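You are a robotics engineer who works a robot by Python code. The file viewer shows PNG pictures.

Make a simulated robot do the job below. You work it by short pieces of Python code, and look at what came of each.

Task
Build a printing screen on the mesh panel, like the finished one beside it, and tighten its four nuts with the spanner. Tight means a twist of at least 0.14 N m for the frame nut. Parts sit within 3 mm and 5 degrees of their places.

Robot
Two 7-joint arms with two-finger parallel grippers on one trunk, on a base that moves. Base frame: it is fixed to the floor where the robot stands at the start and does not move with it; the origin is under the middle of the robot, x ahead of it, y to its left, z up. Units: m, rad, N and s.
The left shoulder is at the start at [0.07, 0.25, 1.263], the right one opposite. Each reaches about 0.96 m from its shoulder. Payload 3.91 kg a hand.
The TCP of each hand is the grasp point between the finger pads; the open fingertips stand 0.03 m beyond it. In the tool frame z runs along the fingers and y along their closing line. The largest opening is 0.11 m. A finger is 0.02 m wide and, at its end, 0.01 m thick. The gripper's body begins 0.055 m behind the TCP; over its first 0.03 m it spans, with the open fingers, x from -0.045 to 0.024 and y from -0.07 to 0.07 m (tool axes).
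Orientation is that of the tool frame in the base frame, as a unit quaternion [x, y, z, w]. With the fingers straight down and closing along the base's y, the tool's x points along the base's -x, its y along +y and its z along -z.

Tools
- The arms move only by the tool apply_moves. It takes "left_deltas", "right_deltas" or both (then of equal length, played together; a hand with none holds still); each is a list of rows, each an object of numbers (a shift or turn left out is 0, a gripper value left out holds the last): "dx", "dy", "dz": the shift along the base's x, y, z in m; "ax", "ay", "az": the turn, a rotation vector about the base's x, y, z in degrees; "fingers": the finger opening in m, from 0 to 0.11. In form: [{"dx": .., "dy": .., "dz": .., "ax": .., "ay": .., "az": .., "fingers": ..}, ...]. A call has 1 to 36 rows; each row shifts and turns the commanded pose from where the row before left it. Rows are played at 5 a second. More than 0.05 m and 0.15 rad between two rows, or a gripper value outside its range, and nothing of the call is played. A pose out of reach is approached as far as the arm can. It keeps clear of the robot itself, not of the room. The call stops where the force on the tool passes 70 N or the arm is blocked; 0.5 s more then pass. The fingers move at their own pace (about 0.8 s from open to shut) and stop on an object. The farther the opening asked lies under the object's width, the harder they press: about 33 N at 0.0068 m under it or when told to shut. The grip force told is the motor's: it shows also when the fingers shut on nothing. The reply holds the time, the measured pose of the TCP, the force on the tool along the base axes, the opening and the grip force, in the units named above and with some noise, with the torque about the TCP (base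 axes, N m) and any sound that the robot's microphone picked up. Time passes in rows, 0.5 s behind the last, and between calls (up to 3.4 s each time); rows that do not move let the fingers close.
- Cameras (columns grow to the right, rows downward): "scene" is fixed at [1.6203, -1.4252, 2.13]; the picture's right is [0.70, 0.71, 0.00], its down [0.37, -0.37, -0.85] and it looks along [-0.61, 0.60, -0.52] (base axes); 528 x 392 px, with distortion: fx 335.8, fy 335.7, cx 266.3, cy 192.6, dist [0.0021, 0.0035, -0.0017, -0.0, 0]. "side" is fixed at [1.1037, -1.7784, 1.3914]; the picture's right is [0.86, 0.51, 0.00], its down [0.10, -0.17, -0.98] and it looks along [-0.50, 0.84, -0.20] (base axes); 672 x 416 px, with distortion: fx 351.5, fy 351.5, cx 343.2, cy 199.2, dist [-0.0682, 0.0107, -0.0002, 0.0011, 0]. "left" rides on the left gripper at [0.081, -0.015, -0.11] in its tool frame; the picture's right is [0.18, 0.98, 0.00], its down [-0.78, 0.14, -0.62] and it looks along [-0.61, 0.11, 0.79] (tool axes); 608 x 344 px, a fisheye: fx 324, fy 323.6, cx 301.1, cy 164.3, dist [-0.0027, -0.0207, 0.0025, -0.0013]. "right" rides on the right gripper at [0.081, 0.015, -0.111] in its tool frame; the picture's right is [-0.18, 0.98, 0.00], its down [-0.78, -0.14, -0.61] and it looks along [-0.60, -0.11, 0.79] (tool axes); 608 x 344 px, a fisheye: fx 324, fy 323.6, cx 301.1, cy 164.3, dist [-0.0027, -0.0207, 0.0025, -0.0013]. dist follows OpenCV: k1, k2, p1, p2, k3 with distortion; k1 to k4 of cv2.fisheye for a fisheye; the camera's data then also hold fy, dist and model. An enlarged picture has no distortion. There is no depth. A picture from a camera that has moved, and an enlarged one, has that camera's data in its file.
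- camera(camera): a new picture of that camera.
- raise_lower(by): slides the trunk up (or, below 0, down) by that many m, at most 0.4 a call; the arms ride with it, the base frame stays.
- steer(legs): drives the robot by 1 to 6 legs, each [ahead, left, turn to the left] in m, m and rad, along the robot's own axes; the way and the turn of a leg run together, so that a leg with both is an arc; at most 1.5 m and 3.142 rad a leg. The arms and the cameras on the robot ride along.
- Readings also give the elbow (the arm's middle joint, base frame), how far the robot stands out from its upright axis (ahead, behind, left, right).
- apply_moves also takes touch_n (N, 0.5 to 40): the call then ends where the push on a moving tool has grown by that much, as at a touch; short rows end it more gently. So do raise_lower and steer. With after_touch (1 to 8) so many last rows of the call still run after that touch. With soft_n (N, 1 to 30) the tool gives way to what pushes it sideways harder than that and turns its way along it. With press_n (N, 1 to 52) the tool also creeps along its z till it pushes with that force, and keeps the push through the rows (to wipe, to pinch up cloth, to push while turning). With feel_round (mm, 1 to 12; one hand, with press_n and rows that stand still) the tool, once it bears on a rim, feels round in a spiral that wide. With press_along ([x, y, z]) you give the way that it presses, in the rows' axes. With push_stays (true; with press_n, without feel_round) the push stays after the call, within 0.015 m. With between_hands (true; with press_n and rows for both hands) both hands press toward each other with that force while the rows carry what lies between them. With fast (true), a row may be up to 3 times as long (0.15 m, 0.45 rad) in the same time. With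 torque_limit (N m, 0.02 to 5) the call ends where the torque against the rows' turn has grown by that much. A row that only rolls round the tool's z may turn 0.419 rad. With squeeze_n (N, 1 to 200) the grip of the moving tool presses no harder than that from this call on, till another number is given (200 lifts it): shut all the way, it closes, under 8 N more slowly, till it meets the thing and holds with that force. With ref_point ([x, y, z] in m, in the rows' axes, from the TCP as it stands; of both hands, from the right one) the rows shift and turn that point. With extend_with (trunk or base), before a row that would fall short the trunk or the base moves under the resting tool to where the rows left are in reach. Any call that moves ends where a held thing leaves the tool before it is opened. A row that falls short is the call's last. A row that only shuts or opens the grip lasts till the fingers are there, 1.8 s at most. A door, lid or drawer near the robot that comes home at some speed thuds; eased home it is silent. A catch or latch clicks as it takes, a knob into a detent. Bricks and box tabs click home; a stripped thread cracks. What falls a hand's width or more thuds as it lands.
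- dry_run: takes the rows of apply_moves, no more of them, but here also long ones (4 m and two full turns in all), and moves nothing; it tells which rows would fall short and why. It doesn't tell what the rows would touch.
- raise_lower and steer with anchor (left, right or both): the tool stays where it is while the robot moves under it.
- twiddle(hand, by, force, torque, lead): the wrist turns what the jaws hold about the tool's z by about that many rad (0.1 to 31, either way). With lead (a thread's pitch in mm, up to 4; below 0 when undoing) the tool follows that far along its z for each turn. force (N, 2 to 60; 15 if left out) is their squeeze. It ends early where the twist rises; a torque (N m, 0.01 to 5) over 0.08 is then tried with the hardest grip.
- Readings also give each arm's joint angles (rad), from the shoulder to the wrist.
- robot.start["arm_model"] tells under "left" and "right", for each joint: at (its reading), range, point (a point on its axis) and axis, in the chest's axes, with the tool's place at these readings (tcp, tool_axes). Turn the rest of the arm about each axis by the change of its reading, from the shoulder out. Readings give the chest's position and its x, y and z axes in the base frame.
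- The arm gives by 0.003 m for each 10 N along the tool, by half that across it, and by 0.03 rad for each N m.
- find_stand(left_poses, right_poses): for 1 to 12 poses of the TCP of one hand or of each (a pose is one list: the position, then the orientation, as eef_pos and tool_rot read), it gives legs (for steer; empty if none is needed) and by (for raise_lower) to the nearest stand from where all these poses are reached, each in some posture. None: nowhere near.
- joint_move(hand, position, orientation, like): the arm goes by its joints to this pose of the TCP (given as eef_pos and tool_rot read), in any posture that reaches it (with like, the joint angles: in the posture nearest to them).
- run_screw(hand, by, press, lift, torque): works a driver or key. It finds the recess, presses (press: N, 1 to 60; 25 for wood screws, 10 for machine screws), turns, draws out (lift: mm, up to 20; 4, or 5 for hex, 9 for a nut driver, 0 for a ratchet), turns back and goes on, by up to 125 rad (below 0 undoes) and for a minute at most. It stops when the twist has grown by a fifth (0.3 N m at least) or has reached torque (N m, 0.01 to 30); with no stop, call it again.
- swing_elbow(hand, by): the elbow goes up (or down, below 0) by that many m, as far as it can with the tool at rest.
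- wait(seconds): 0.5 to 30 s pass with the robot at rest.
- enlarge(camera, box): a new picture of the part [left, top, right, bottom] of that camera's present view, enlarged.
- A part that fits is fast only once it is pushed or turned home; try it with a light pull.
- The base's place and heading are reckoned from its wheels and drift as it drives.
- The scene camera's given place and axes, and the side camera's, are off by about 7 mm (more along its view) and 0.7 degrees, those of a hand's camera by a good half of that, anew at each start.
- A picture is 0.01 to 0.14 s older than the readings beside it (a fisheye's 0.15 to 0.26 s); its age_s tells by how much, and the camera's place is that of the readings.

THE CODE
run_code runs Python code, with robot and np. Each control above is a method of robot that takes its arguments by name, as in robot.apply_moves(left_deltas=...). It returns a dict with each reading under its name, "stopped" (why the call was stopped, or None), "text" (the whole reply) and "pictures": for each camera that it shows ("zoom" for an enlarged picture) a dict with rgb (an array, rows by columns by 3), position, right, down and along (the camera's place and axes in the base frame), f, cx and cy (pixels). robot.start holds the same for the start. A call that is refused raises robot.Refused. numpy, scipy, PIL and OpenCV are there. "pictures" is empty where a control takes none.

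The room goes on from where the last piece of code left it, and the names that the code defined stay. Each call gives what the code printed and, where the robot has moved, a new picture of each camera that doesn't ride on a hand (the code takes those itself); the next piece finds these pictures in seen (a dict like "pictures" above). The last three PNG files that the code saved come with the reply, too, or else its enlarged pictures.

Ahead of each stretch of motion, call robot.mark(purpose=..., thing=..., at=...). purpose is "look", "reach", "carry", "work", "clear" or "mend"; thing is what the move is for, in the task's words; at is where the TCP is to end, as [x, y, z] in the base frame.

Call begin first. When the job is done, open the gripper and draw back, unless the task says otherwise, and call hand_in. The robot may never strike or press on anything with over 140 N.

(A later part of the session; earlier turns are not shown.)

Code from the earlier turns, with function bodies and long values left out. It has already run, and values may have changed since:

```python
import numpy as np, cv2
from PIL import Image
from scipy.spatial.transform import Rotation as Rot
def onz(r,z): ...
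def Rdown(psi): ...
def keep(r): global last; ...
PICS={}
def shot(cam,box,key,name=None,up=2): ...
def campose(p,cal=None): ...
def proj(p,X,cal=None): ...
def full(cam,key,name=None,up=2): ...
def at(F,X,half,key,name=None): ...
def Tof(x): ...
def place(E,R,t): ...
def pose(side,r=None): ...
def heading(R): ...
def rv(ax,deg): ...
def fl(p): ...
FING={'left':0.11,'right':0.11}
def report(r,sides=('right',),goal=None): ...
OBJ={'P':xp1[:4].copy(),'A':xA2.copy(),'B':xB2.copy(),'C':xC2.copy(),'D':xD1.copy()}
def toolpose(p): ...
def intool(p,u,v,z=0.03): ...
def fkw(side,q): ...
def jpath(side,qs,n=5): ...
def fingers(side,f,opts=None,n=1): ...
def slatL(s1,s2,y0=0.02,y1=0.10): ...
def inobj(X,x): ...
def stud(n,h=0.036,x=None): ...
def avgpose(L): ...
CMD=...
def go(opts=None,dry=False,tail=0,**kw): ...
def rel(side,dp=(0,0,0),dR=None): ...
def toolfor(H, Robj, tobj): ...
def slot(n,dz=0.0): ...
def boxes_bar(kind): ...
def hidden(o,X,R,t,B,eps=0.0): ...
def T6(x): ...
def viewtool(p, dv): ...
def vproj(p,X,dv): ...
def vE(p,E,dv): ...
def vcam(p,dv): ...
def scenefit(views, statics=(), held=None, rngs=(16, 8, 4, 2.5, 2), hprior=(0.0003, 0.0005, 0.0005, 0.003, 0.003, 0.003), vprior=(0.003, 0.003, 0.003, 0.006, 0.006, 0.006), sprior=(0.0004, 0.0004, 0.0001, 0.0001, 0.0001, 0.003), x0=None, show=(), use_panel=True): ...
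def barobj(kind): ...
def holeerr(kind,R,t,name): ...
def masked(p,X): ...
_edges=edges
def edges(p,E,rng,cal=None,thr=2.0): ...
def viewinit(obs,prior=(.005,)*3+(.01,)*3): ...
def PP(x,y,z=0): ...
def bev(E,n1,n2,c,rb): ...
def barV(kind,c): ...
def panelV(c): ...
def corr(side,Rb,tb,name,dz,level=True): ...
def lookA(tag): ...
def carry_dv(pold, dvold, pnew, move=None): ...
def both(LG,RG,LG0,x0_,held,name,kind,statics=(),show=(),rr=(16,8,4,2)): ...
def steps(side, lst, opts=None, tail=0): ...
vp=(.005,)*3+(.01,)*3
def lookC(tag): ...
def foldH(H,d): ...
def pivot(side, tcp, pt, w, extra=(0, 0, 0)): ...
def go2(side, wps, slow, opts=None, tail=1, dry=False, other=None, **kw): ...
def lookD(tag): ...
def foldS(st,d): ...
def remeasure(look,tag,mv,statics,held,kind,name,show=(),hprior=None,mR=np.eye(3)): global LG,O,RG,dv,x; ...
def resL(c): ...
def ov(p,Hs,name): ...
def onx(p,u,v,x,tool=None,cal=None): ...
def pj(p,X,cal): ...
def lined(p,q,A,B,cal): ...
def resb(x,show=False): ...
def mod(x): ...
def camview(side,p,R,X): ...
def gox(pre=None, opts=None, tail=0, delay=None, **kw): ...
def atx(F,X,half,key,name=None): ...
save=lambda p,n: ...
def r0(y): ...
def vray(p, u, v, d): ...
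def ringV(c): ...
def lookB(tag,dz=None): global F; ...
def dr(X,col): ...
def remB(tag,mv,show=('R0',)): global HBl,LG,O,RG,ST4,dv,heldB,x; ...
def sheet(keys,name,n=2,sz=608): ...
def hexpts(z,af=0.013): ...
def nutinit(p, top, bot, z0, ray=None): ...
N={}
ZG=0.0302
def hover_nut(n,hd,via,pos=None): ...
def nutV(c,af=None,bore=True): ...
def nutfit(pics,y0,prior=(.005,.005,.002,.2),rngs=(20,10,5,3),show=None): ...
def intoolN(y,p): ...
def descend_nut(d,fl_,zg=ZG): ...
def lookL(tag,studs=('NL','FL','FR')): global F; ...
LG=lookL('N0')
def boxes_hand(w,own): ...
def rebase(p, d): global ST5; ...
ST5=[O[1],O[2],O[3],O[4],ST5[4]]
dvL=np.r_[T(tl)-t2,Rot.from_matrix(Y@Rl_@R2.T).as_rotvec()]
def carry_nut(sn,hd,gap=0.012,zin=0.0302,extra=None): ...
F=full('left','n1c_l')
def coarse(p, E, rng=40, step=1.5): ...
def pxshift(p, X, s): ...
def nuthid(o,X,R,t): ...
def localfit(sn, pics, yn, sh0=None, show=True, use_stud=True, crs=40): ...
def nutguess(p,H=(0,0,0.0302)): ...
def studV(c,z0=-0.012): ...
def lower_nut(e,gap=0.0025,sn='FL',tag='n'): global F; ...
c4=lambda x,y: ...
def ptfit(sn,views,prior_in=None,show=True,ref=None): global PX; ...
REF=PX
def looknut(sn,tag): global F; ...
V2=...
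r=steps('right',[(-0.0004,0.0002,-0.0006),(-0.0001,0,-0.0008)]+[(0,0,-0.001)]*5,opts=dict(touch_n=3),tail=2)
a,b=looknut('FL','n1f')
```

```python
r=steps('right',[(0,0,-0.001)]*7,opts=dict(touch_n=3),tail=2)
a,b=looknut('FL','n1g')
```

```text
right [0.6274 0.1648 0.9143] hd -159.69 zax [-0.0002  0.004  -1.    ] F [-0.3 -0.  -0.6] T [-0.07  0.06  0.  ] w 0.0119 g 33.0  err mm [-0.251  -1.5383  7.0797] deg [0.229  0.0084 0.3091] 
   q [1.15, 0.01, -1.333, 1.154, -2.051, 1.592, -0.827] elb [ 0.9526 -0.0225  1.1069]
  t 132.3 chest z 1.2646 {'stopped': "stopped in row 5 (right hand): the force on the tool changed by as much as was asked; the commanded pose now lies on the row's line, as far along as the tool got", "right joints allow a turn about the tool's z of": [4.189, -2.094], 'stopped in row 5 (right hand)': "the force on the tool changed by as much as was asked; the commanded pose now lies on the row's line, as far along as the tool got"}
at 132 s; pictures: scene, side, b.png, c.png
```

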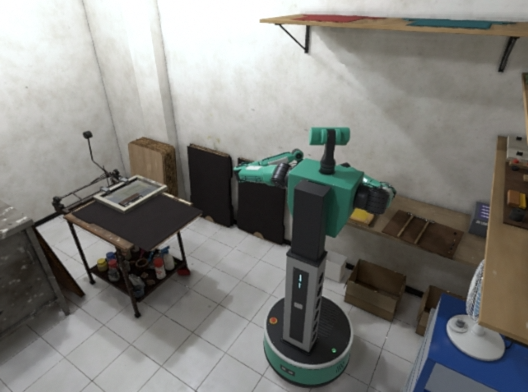

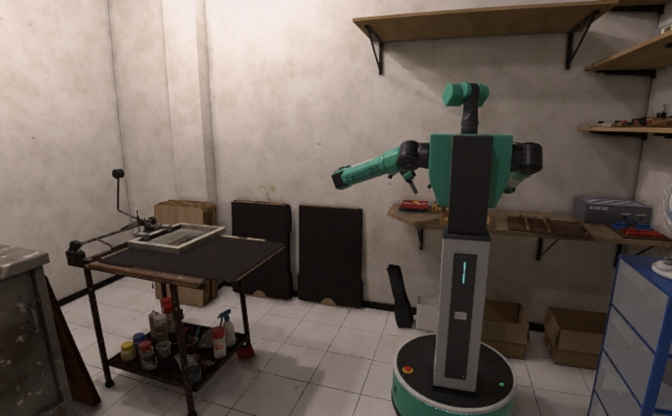

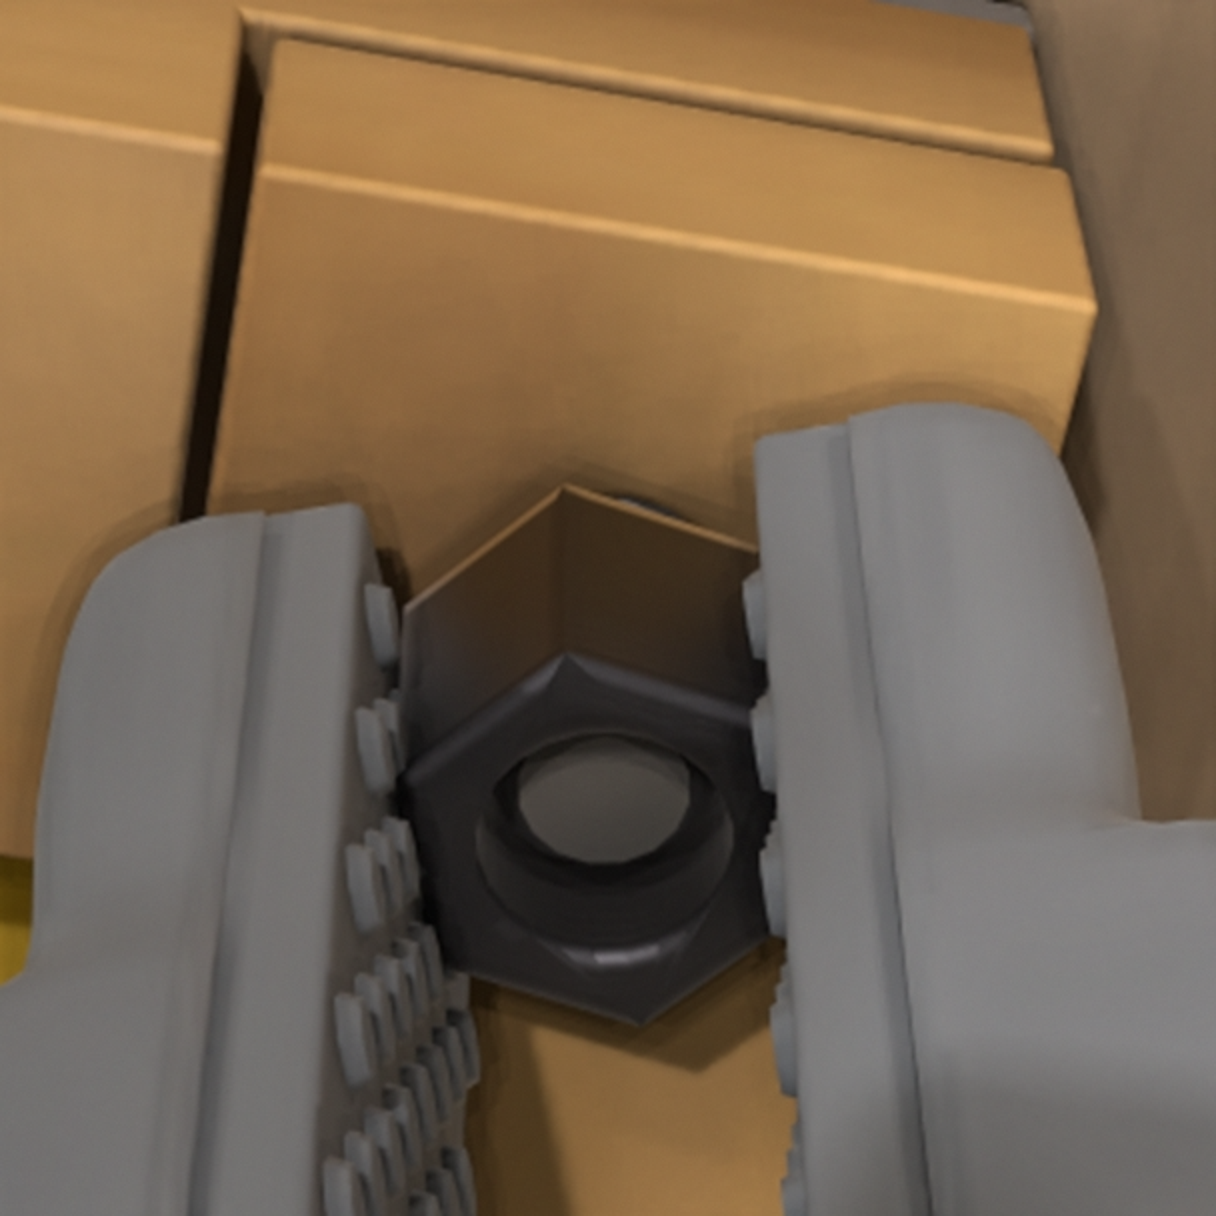

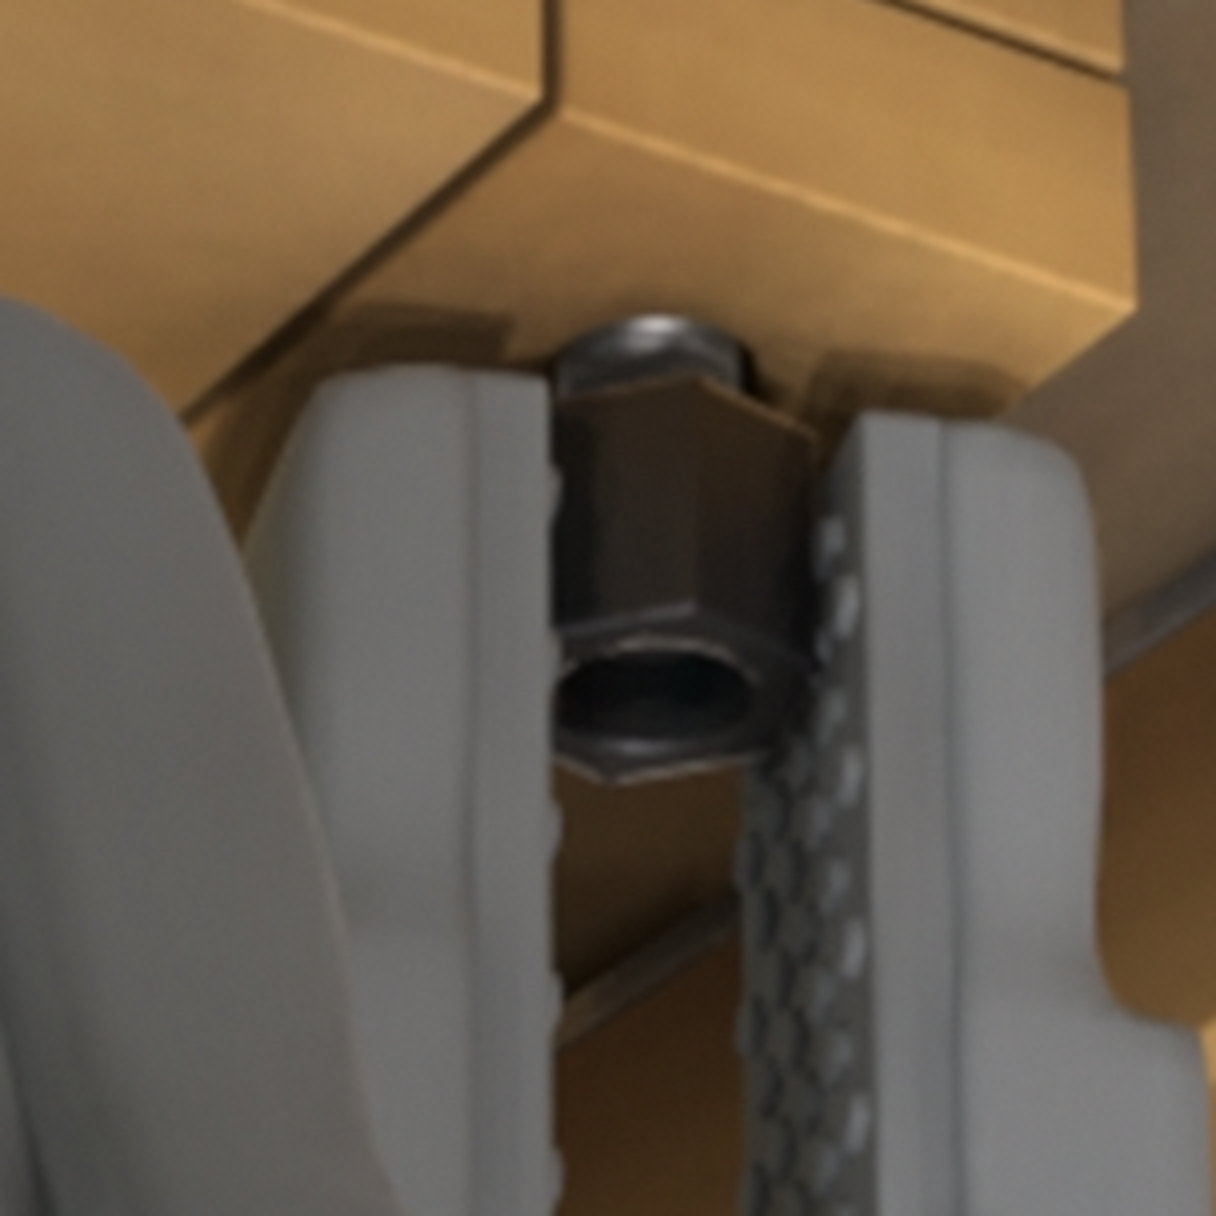

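```python
V2=[(a,dict(r2=(1097,304),r3=(260,164),bn=(565,486),tn=(567,654),tf=(640,1025),bore=(604,841))),(b,dict(r1=c4(655,314),r2=c4(1138,307),r3=c4(556,105),bn=c4(698,377),tn=c4(693,605),bore=c4(655,694),tf=c4(613,783)))]
e=ptfit('FL',V2,prior_in=np.array([-.0003,0,.0305]),ref=REF,show=False)
robot.mark(purpose='work',thing='nut, spun down its stud',at=fl(pose('right')[0]-[0,0,0.0045]))
def twid(by,**kw):
    r=keep(robot.twiddle(hand='right',by=by,**kw)); CMD['right']=pose('right'); FING['right']=r['right_width']; report(r,('right',)); return r
r=twid(6.3,force=12,torque=0.05,lead=1.25); print(r['text'][:600])
a,b=looknut('FL','n1t')
```

```text
nut bottom from stud top mm [-0.2  -0.19 -8.13] sd [0.14 0.07 0.23] in hand [-0.78 -0.26 31.01] shifts [ 3.1  0.7  0.5  1.3  3.2 -0.2] max res 1.6
right [0.6308 0.1643 0.9121] hd 18.86 zax [ 0.0021 -0.0019 -1.    ] F [-0.2  0.8 -0.7] T [-0.01  0.01  0.02] w 0.0206 g 0.0  
   q [1.056, -0.021, -1.173, 1.15, -2.21, 1.688, 2.281] elb [ 0.9425 -0.0396  1.0724]
  t 149.1 chest z 1.2642 {'stopped': None, 'left_mean force': [-0.17, -0.07, -0.02], 'right_mean force': [0.17, -0.36, -0.07], 'fingers rolled': 6.301, 'strokes': 3}
time: 149.1
left_eef_pos: [0.4424, 0.1256, 1.0483]
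left_tool_rot: [-0.248, 0.938, 0.062, 0.235]
left_contact_force: [0.3, 0.2, -0.8]
left_mean force: [-0.17, -0.07, -0.02]
left_torque: [0.0, -0.02, 0.0]
left_width: 0.0427
left_grip_force: 0.1
left_joint angles: [0.653, 1.121, -0.63, 2.197, 1.539, -1.395, -0.468]
left_elbow: [0.187, -0.2362, 1.1288]
right_eef_pos: [0.5622, 0.3298, 0.9121]
right_tool_rot: [0.955, 0.298, 0.001, 0.001]
right_contact_force: [-0.4, 0.7, -0.7]
right_mean force: [0.17, -0.36, -0.07]
right_torque: [-0.01, 0.01, 0.02]
right_width: 0.0206
right_grip_force: 0.0
right_join
at 149 s; pictures: scene, side, b.png, c.png
```

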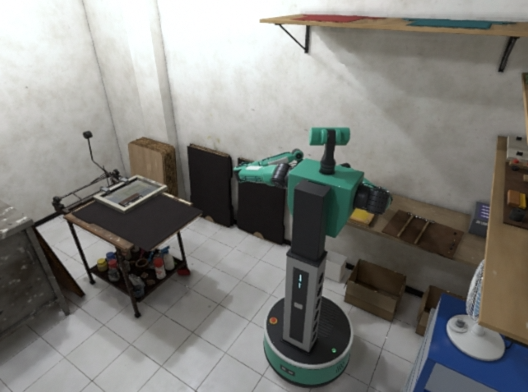

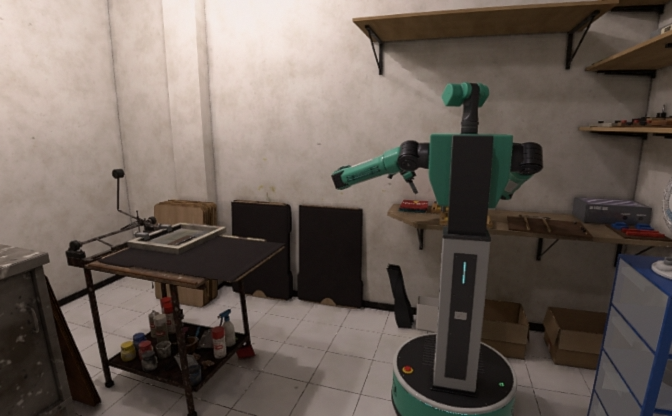

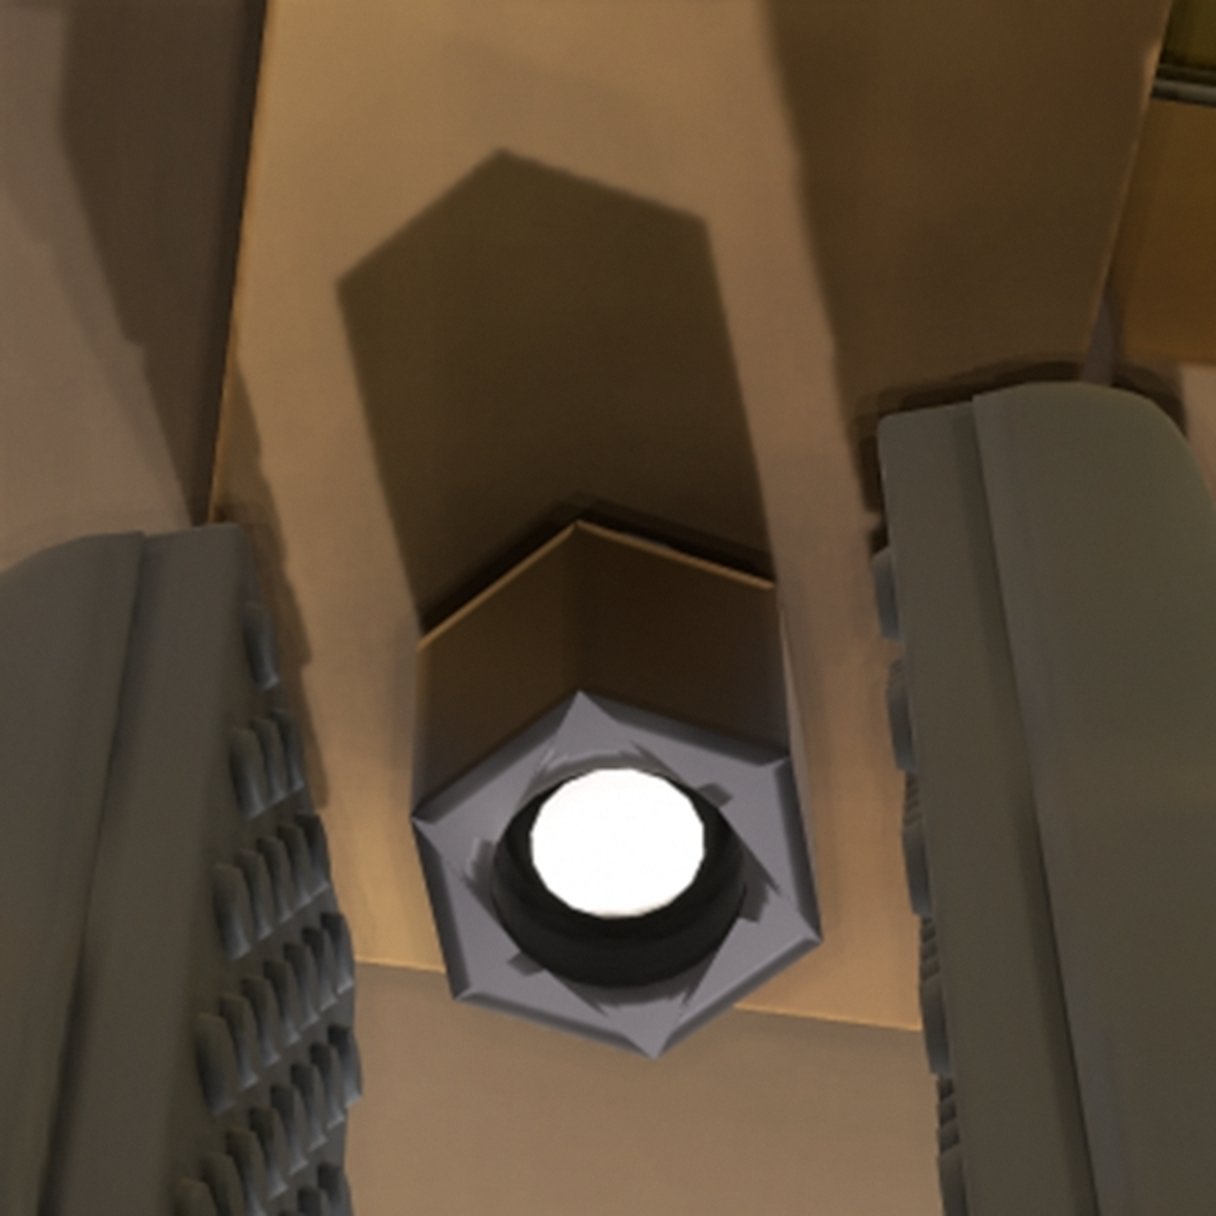

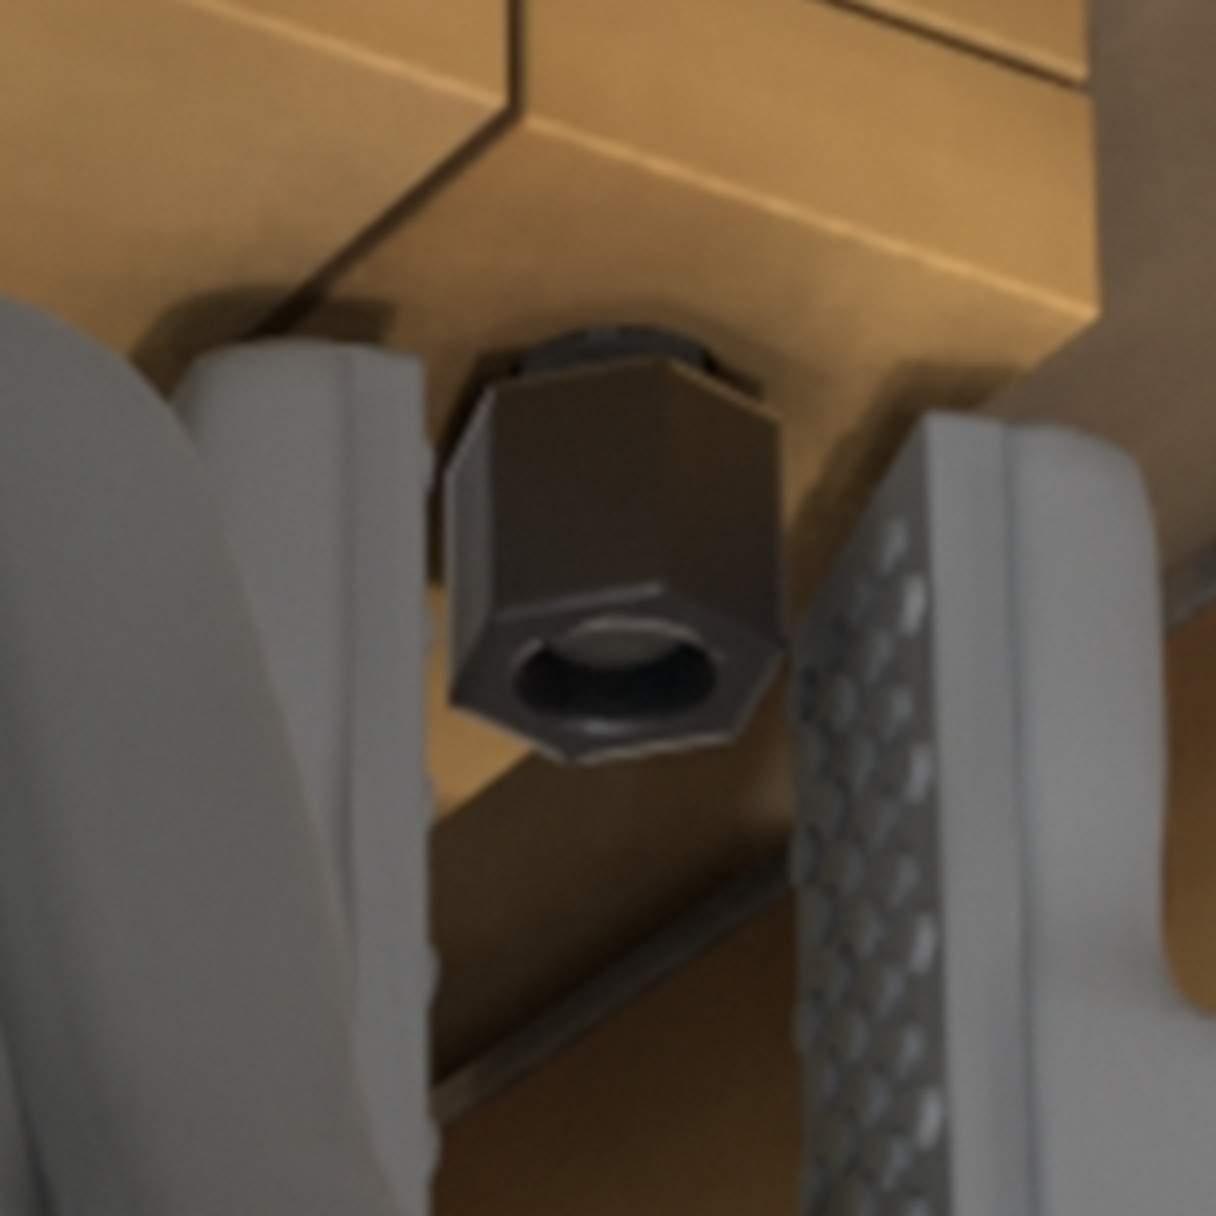

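```python
t_,R_=toolpose(a); y=nutfit([a],np.r_[t_+R_@[-.0008,0.0003,.0295],np.radians(heading(R_)+90)],rngs=(20,10,5,3,2),prior=(.005,.005,.003,.2)); intoolN(y,a)
r=twid(22,force=12,torque=0.05,lead=1.25); print([l for l in r['text'].split('\n') if not l.startswith(('left','right','chest','stands','robot','trunk'))])
a,b=looknut('FL','n1u')
```

```text
fit [0.6246 0.1655 0.8776 1.9103] n [61] med 0.307
nut bottom in tool mm [-3.9  -0.42 34.25]  work offset [ -3.78  -0.94 -34.25] flats off deg 0.58
right [0.6308 0.1638 0.9082] hd 110.71 zax [ 0.0087 -0.0053 -0.9999] F [-0.1 -0.4  0.5] T [ 0.01 -0.01 -0.01] w 0.0214 g 0.1  
   q [1.299, 0.028, -1.593, 1.15, -1.808, 1.44, 0.791] elb [ 0.9606 -0.0061  1.158 ]
  t 216.8 chest z 1.2642 {'stopped': 'the twist at the wrist rose to the torque asked for', 'left_mean force': [-0.29, 0.05, 0.12], 'right_mean force': [0.65, -0.31, 0.06], 'fingers rolled': 17.785, 'strokes': 8}
['time: 216.8', 'fingers rolled: 17.785', 'strokes: 8', 'stopped: the twist at the wrist rose to the torque asked for']
at 217 s; pictures: scene, side, b.png, c.png
```

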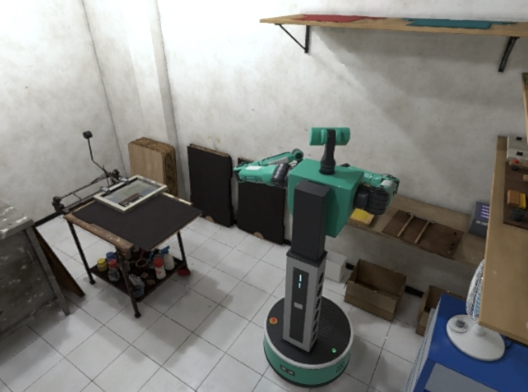

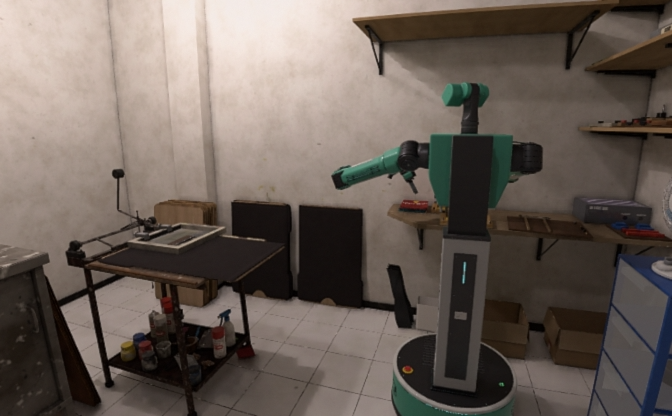

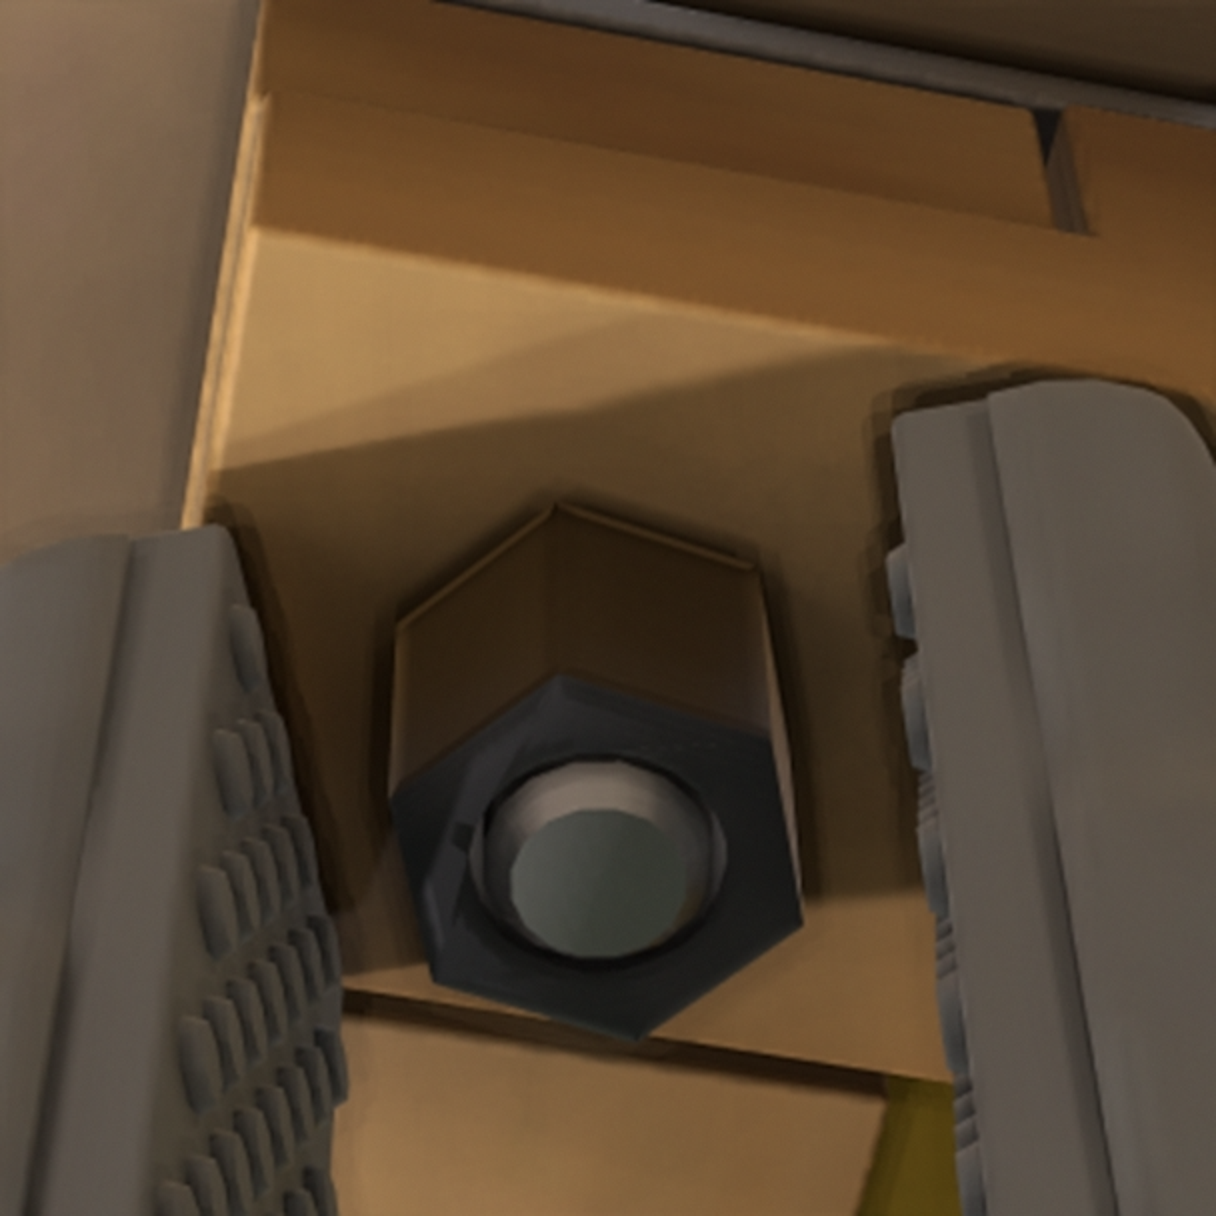

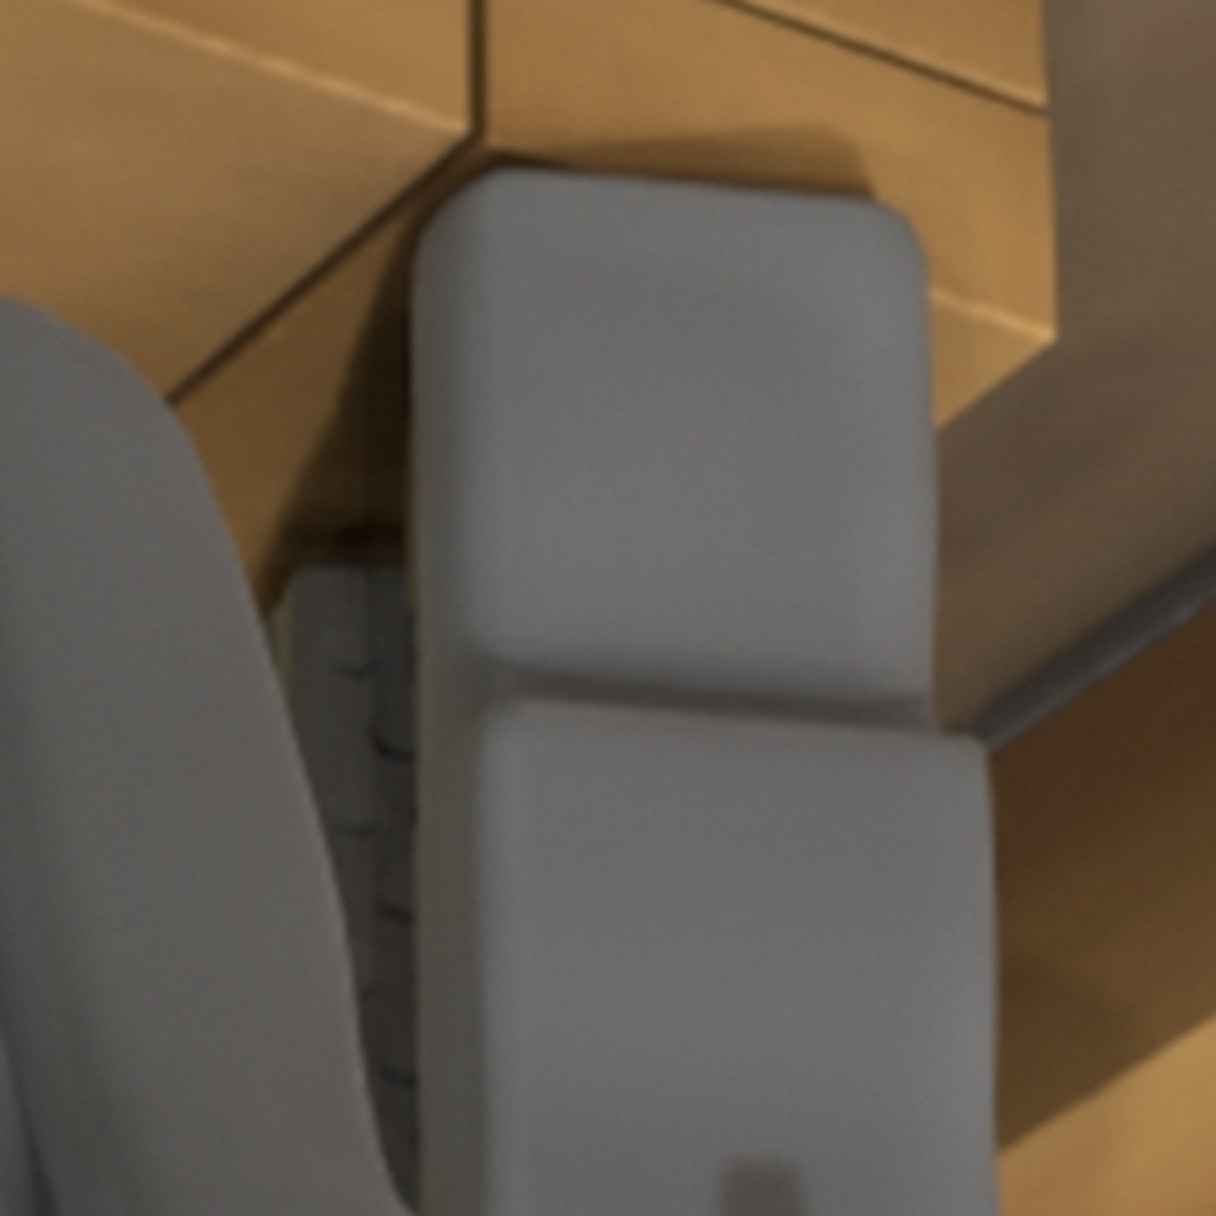

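```python
NUTFL={'FL':heading(pose('right')[1])+90}
N[2]=np.array([1.3600,-0.0075,np.radians(53.2)]); N[3]=np.array([1.3655,0.0376,np.radians(53.2)]); N[4]=np.array([1.3658,0.1554,np.radians(40.5)])
ZT=0.860
def next_nut(n,hd):
    pr,Rr=CMD['right']; h0=heading(Rr); h0=h0 if h0>-60 else h0+360; c=np.array([*N[n][:2],0.0])
    robot.mark(purpose='clear',thing='nut, spun down',at=fl(pr+[0,0,0.02]))
    CMD['right']=(pr,Rr); p1=pr+[0,0,0.022]; d=c-p1; d[2]=0; d/=np.linalg.norm(d)
    via=[(p1,Rdown(h0),0.027),(np.r_[(p1+d*0.06)[:2],0.96],Rdown(h0+(hd-h0)*0.1),0.027)]
    k=0.5; via.append((np.r_[((p1+c)/2)[:2],0.965],Rdown(h0+(hd-h0)*0.55),0.027))
    via.append((np.r_[(c-d*0.045)[:2],0.95],Rdown(hd-(hd-h0)*0.05),0.027))
    hover_nut(n,hd,via)
    global F
    F=full('right',f'n{n}h'); p=at(F,[*N[n][:2],ZT+0.008],30,f'n{n}h_z'); return p
def nutauto(p,y0,rng=70,show='a.png',hand=False):
    o=campose(p)[0]; y0=np.array(y0,float); R,t=Tof(y0); s=coarse(p,place(nutV(R.T@(o-t)),R,t),rng); y0[:3]+=pxshift(p,t,s)
    y=nutfit([p],y0,rngs=(8,5,3,2),prior=(.005,.005,.003,.2),show=show); return y,*intoolN(y,p)
p=next_nut(2,143.2); y1,d,fl_=nutauto(p,[*N[2][:2],ZT,N[2][2]])
```

```text
right [ 1.3628 -0.0087  0.9139] hd 143.22 zax [-0.0054  0.0027 -1.    ] F [ 0.5  1.  -0.3] T [ 0.02  0.01 -0.02] w 0.0266 g 0.0  err mm [ 1.3218  0.3019 -0.3   ] deg [0.1524 0.3083 0.0212] 
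   q [1.14, 1.532, -1.543, 1.597, -1.593, 1.164, -0.846] elb [ 1.3725 -0.354   1.2511]
  t 222.8 chest z 1.2641 {'stopped': None, 'left_mean force': [0.09, 0.02, -0.05], 'right_mean force': [0.19, 0.04, 0.14], "right joints allow a turn about the tool's z of": [3.84, -2.094]}
fit [ 1.3595 -0.0093  0.8607  0.9263] n [101] med 0.194
nut bottom in tool mm [ 2.44 -0.91 53.37]  work offset [ -2.83   0.86 -53.35] flats off deg -0.04
at 223 s; pictures: scene, side, a.png
```

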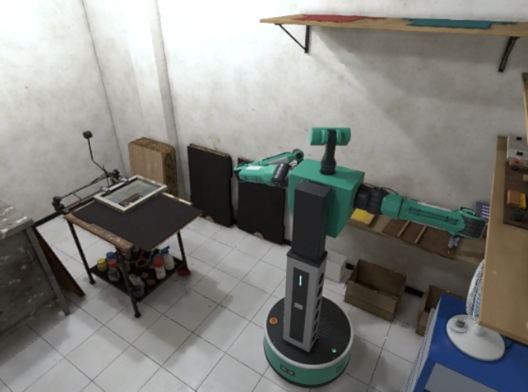

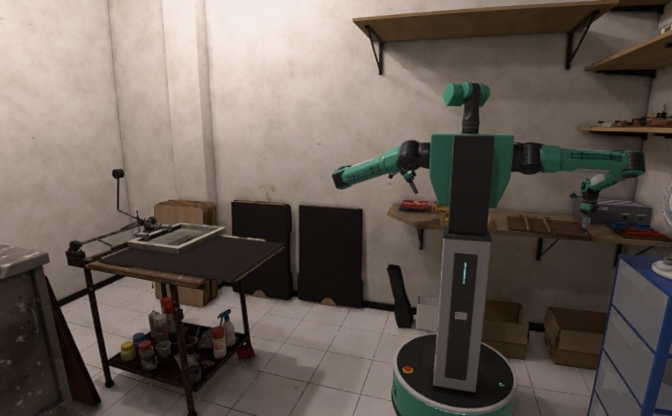

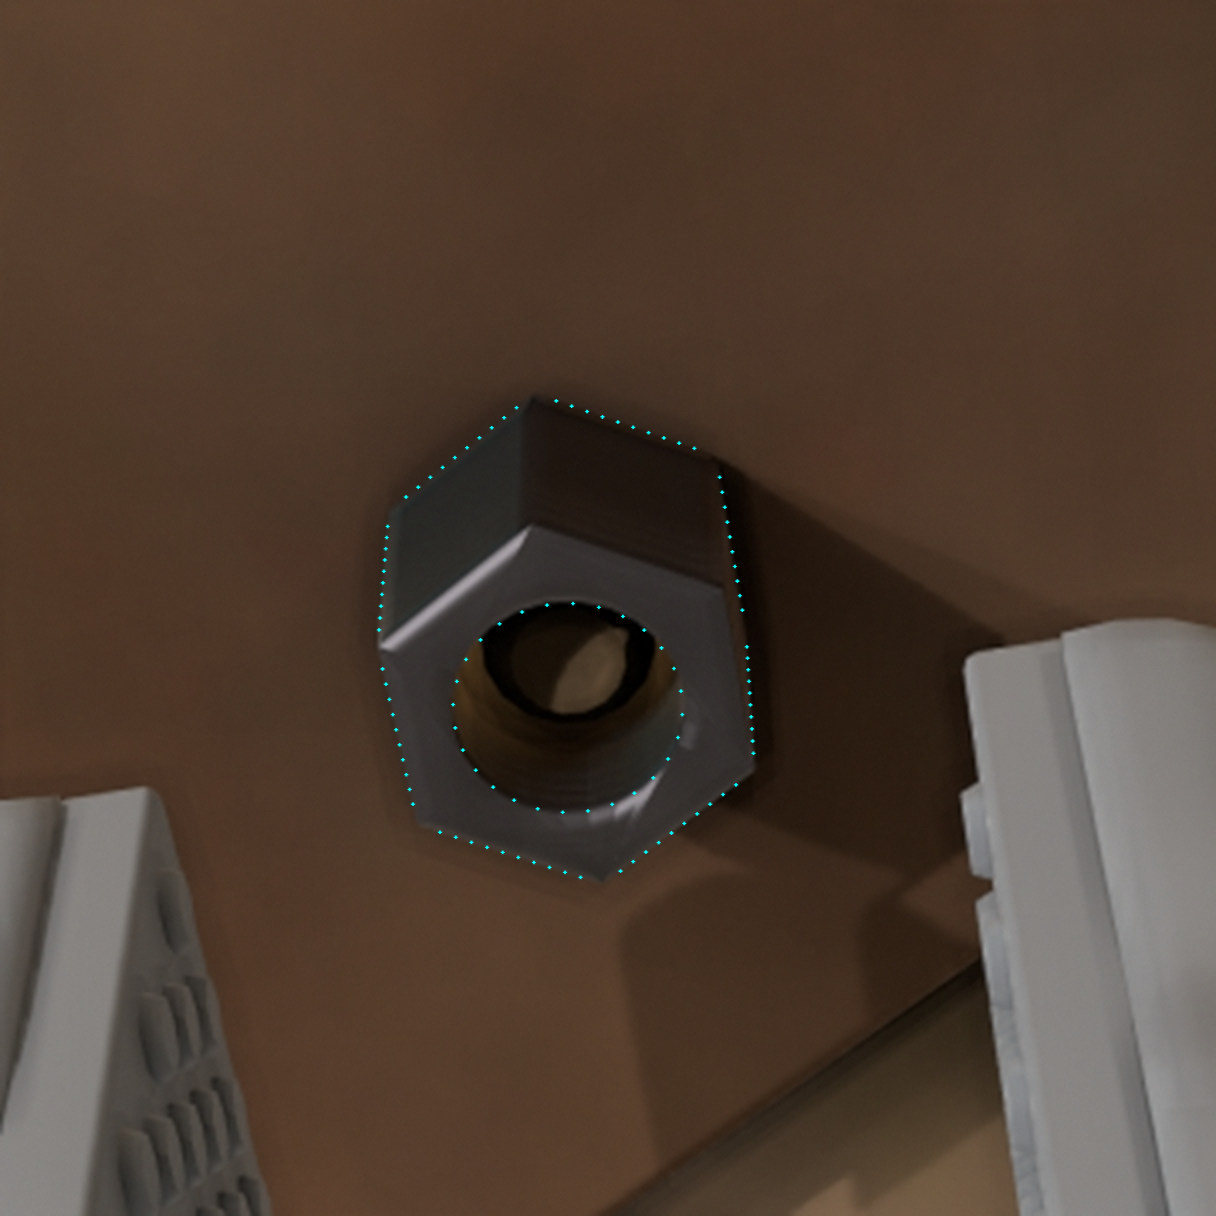

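```python
def pick_nut(y1,d,fl_,tag):
    descend_nut(d,fl_)
    pg=shot('right',[270,88,330,148],tag); t_,R_=toolpose(pg)
    yg,d,fl_=nutauto(pg,np.r_[t_+R_@[0,0,ZG],y1[3]],rng=50); dt=R_.T@d
    if abs(dt[0])<0.0012 and abs(dt[1])<0.0015 and abs(dt[2]-ZG)<0.0015: fingers('right',0.0,n=3)
    else: print('NOT SHUT')
    return dt
inh=pick_nut(y1,d,fl_,'n2g')
REFPOSE={k:PICS['N0_l'][k] for k in ('position','right','down','along')}; print([np.allclose(PICS['N0_lall'][k],REFPOSE[k],atol=2e-3) for k in REFPOSE])
def fixpose(P):
    for p in P: p.update(REFPOSE); p.pop('tp',None)
    return P
NUTS={}
def refit_panel(tag,guess=None,studs=('NL','FL','FR')):
    # the left camera stands still: what changes in its view is the panel's own slide
    global ST5,LG,dvL
    LG=fixpose(lookL(tag,studs)); p=LG[-2]; o=campose(p)[0]
    E=np.vstack([place(V(R.T@(o-t)),R,t) for V,B,R,t in ST5[:4]]); E=vE(p,E,dvL); c=np.array(OBJ['P'][:3])
    Rr_,tr=slot('A'); E=place(ringV(Tof(OBJ['P'])[0].T@(o-c-[0,0,.012])),Tof(OBJ['P'])[0],c+[0,0,.012]); E=E[~hidden(o,E[:,:3],*toolpose(p)[::-1],boxes_hand(last['left_width'],True),-1e-3)]
    best=None
    for dy in (-.03,-.02,-.01,0,.01,.02,.03):
        Y=rv([0,0,1],np.degrees(dy)); E2=vE(p,np.c_[(E[:,:3]-c)@Y.T+c,E[:,3:]@Y.T],dvL)
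        q=proj(p,E2[:,:3]); s=coarse(p,E2,18,1.5); sh=onz(vray(p,*(2*(proj(p,vproj(p,c,dvL))+s)+.5),dvL),c[2])-c
        E3=vE(p,np.c_[(E[:,:3]-c)@Y.T+c+sh,E[:,3:]@Y.T],dvL); ok,qq,nn=_edges(p,E3,3,None,2.0); sc=(np.abs(((proj(p,E3[:,:3])-qq)*nn).sum(1))[ok]<1.2).sum()
        if best is None or sc>best[0]: best=(sc,dy,sh)
    sc,dy,sh=best; move_panel(sh,dy)
    xl,dv_,O_=scenefit({'left':LG},ST5[:4],x0=np.r_[dvL,np.zeros(24)],rngs=(10,6,3,2),vprior=vp,sprior=(3e-4,3e-4,1e-4,1e-4,1e-4,2e-3),show=[LG[-2]])
    ST5=list(O_[1:5])+[ST5[4]]
    ta,Ra=viewtool(p,dv_['left']); tb,Rb=viewtool(p,dvL); Q=Rb@Ra.T; c=np.array(OBJ['P'][:3]); c2=Q@(c-ta)+tb; print('height change mm',round((c2[2]-c[2])*1e3,2))
    c2=onz((vcam(p,dvL),c2-vcam(p,dvL)),c[2]); move_panel(c2-c,Rot.from_matrix(Q).as_rotvec()[2]); print('panel',OBJ['P'],[stud(n,.037)[:2].round(4) for n in ('NL','NR','FL','FR')])
def move_panel(sh,dy):
    global ST5
    c=np.array(OBJ['P'][:3]); Y=rv([0,0,1],np.degrees(dy)); sh=np.r_[sh[:2],0]
    OBJ['P']=np.r_[c+sh,OBJ['P'][3]+dy]; ST5=[(V,B,Y@R,Y@(t-c)+c+sh) for V,B,R,t in ST5[:4]]+[ST5[4]]
refit_panel('N1'); Image.fromarray(cv2.resize(LG[1]['rgb'],(1216,1216),interpolation=cv2.INTER_CUBIC)).save('c.png')
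```

```text
right [ 1.3589 -0.0079  0.8917] hd 143.22 zax [-0.0054  0.0027 -1.    ] F [0.8 0.3 0.3] T [0.05 0.02 0.  ] w 0.0266 g 0.0  err mm [0.2164 0.2423 0.6531] deg [0.1525 0.3082 0.059 ] 
   q [1.108, 1.504, -1.557, 1.574, -1.599, 1.117, -0.84] elb [ 1.3691 -0.3419  1.2455]
  t 224.4 chest z 1.2641 {'stopped': None, 'left_mean force': [0.2, -0.08, 0.09], 'right_mean force': [0.07, -0.22, -0.17], "right joints allow a turn about the tool's z of": [3.84, -2.094]}
fit [ 1.3593 -0.0094  0.8596  0.9281] n [107] med 0.237
nut bottom in tool mm [-1.1  -0.59 30.96]  work offset [  0.29  -1.13 -30.97] flats off deg -0.01
right [ 1.3593 -0.0083  0.8915] hd 143.22 zax [-0.0081  0.0018 -1.    ] F [-0.9 -0.2 -0.1] T [-0.   -0.01  0.02] w 0.0122 g 33.0  
   q [1.107, 1.506, -1.557, 1.574, -1.599, 1.117, -0.841] elb [ 1.3674 -0.3427  1.2456]
  t 225.4 chest z 1.2641 {'stopped': None, 'left_mean force': [0.06, -0.01, 0.0], 'right_mean force': [-0.16, 0.13, -0.23], "right joints allow a turn about the tool's z of": [3.84, -2.094]}
[True, True, True, True]
left view mm/mrad [ -1.4    1.65  -3.5    2.19 -11.79  -9.41] n 1134 med px 0.21 <1px 0.98
  obj d [-0.15  0.46 -0.05 -0.   -0.01  1.53] sd [0.12 0.08 0.09 0.1  0.1  0.74]
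  obj d [ 0.15 -0.31  0.02  0.    0.    1.12] sd [0.05 0.11 0.08 0.1  0.1  0.51]
  obj d [-0.   -0.43 -0.08  0.   -0.    0.35] sd [0.22 0.19 0.08 0.1  0.1  1.73]
  obj d [-0.14 -0.33 -0.02  0.   -0.01 -0.14] sd [0.13 0.11 0.09 0.1  0.1  0.7 ]
height change mm -1.17
panel [ 0.7542  0.0679  0.8526 -0.0056] [array([ 0.6286, -0.0264]), array([ 0.8786, -0.0278]), array([0.6297, 0.1636]), array([0.8797, 0.1622])]
at 225 s; pictures: scene, side, a.png, z1.png, c.png
```

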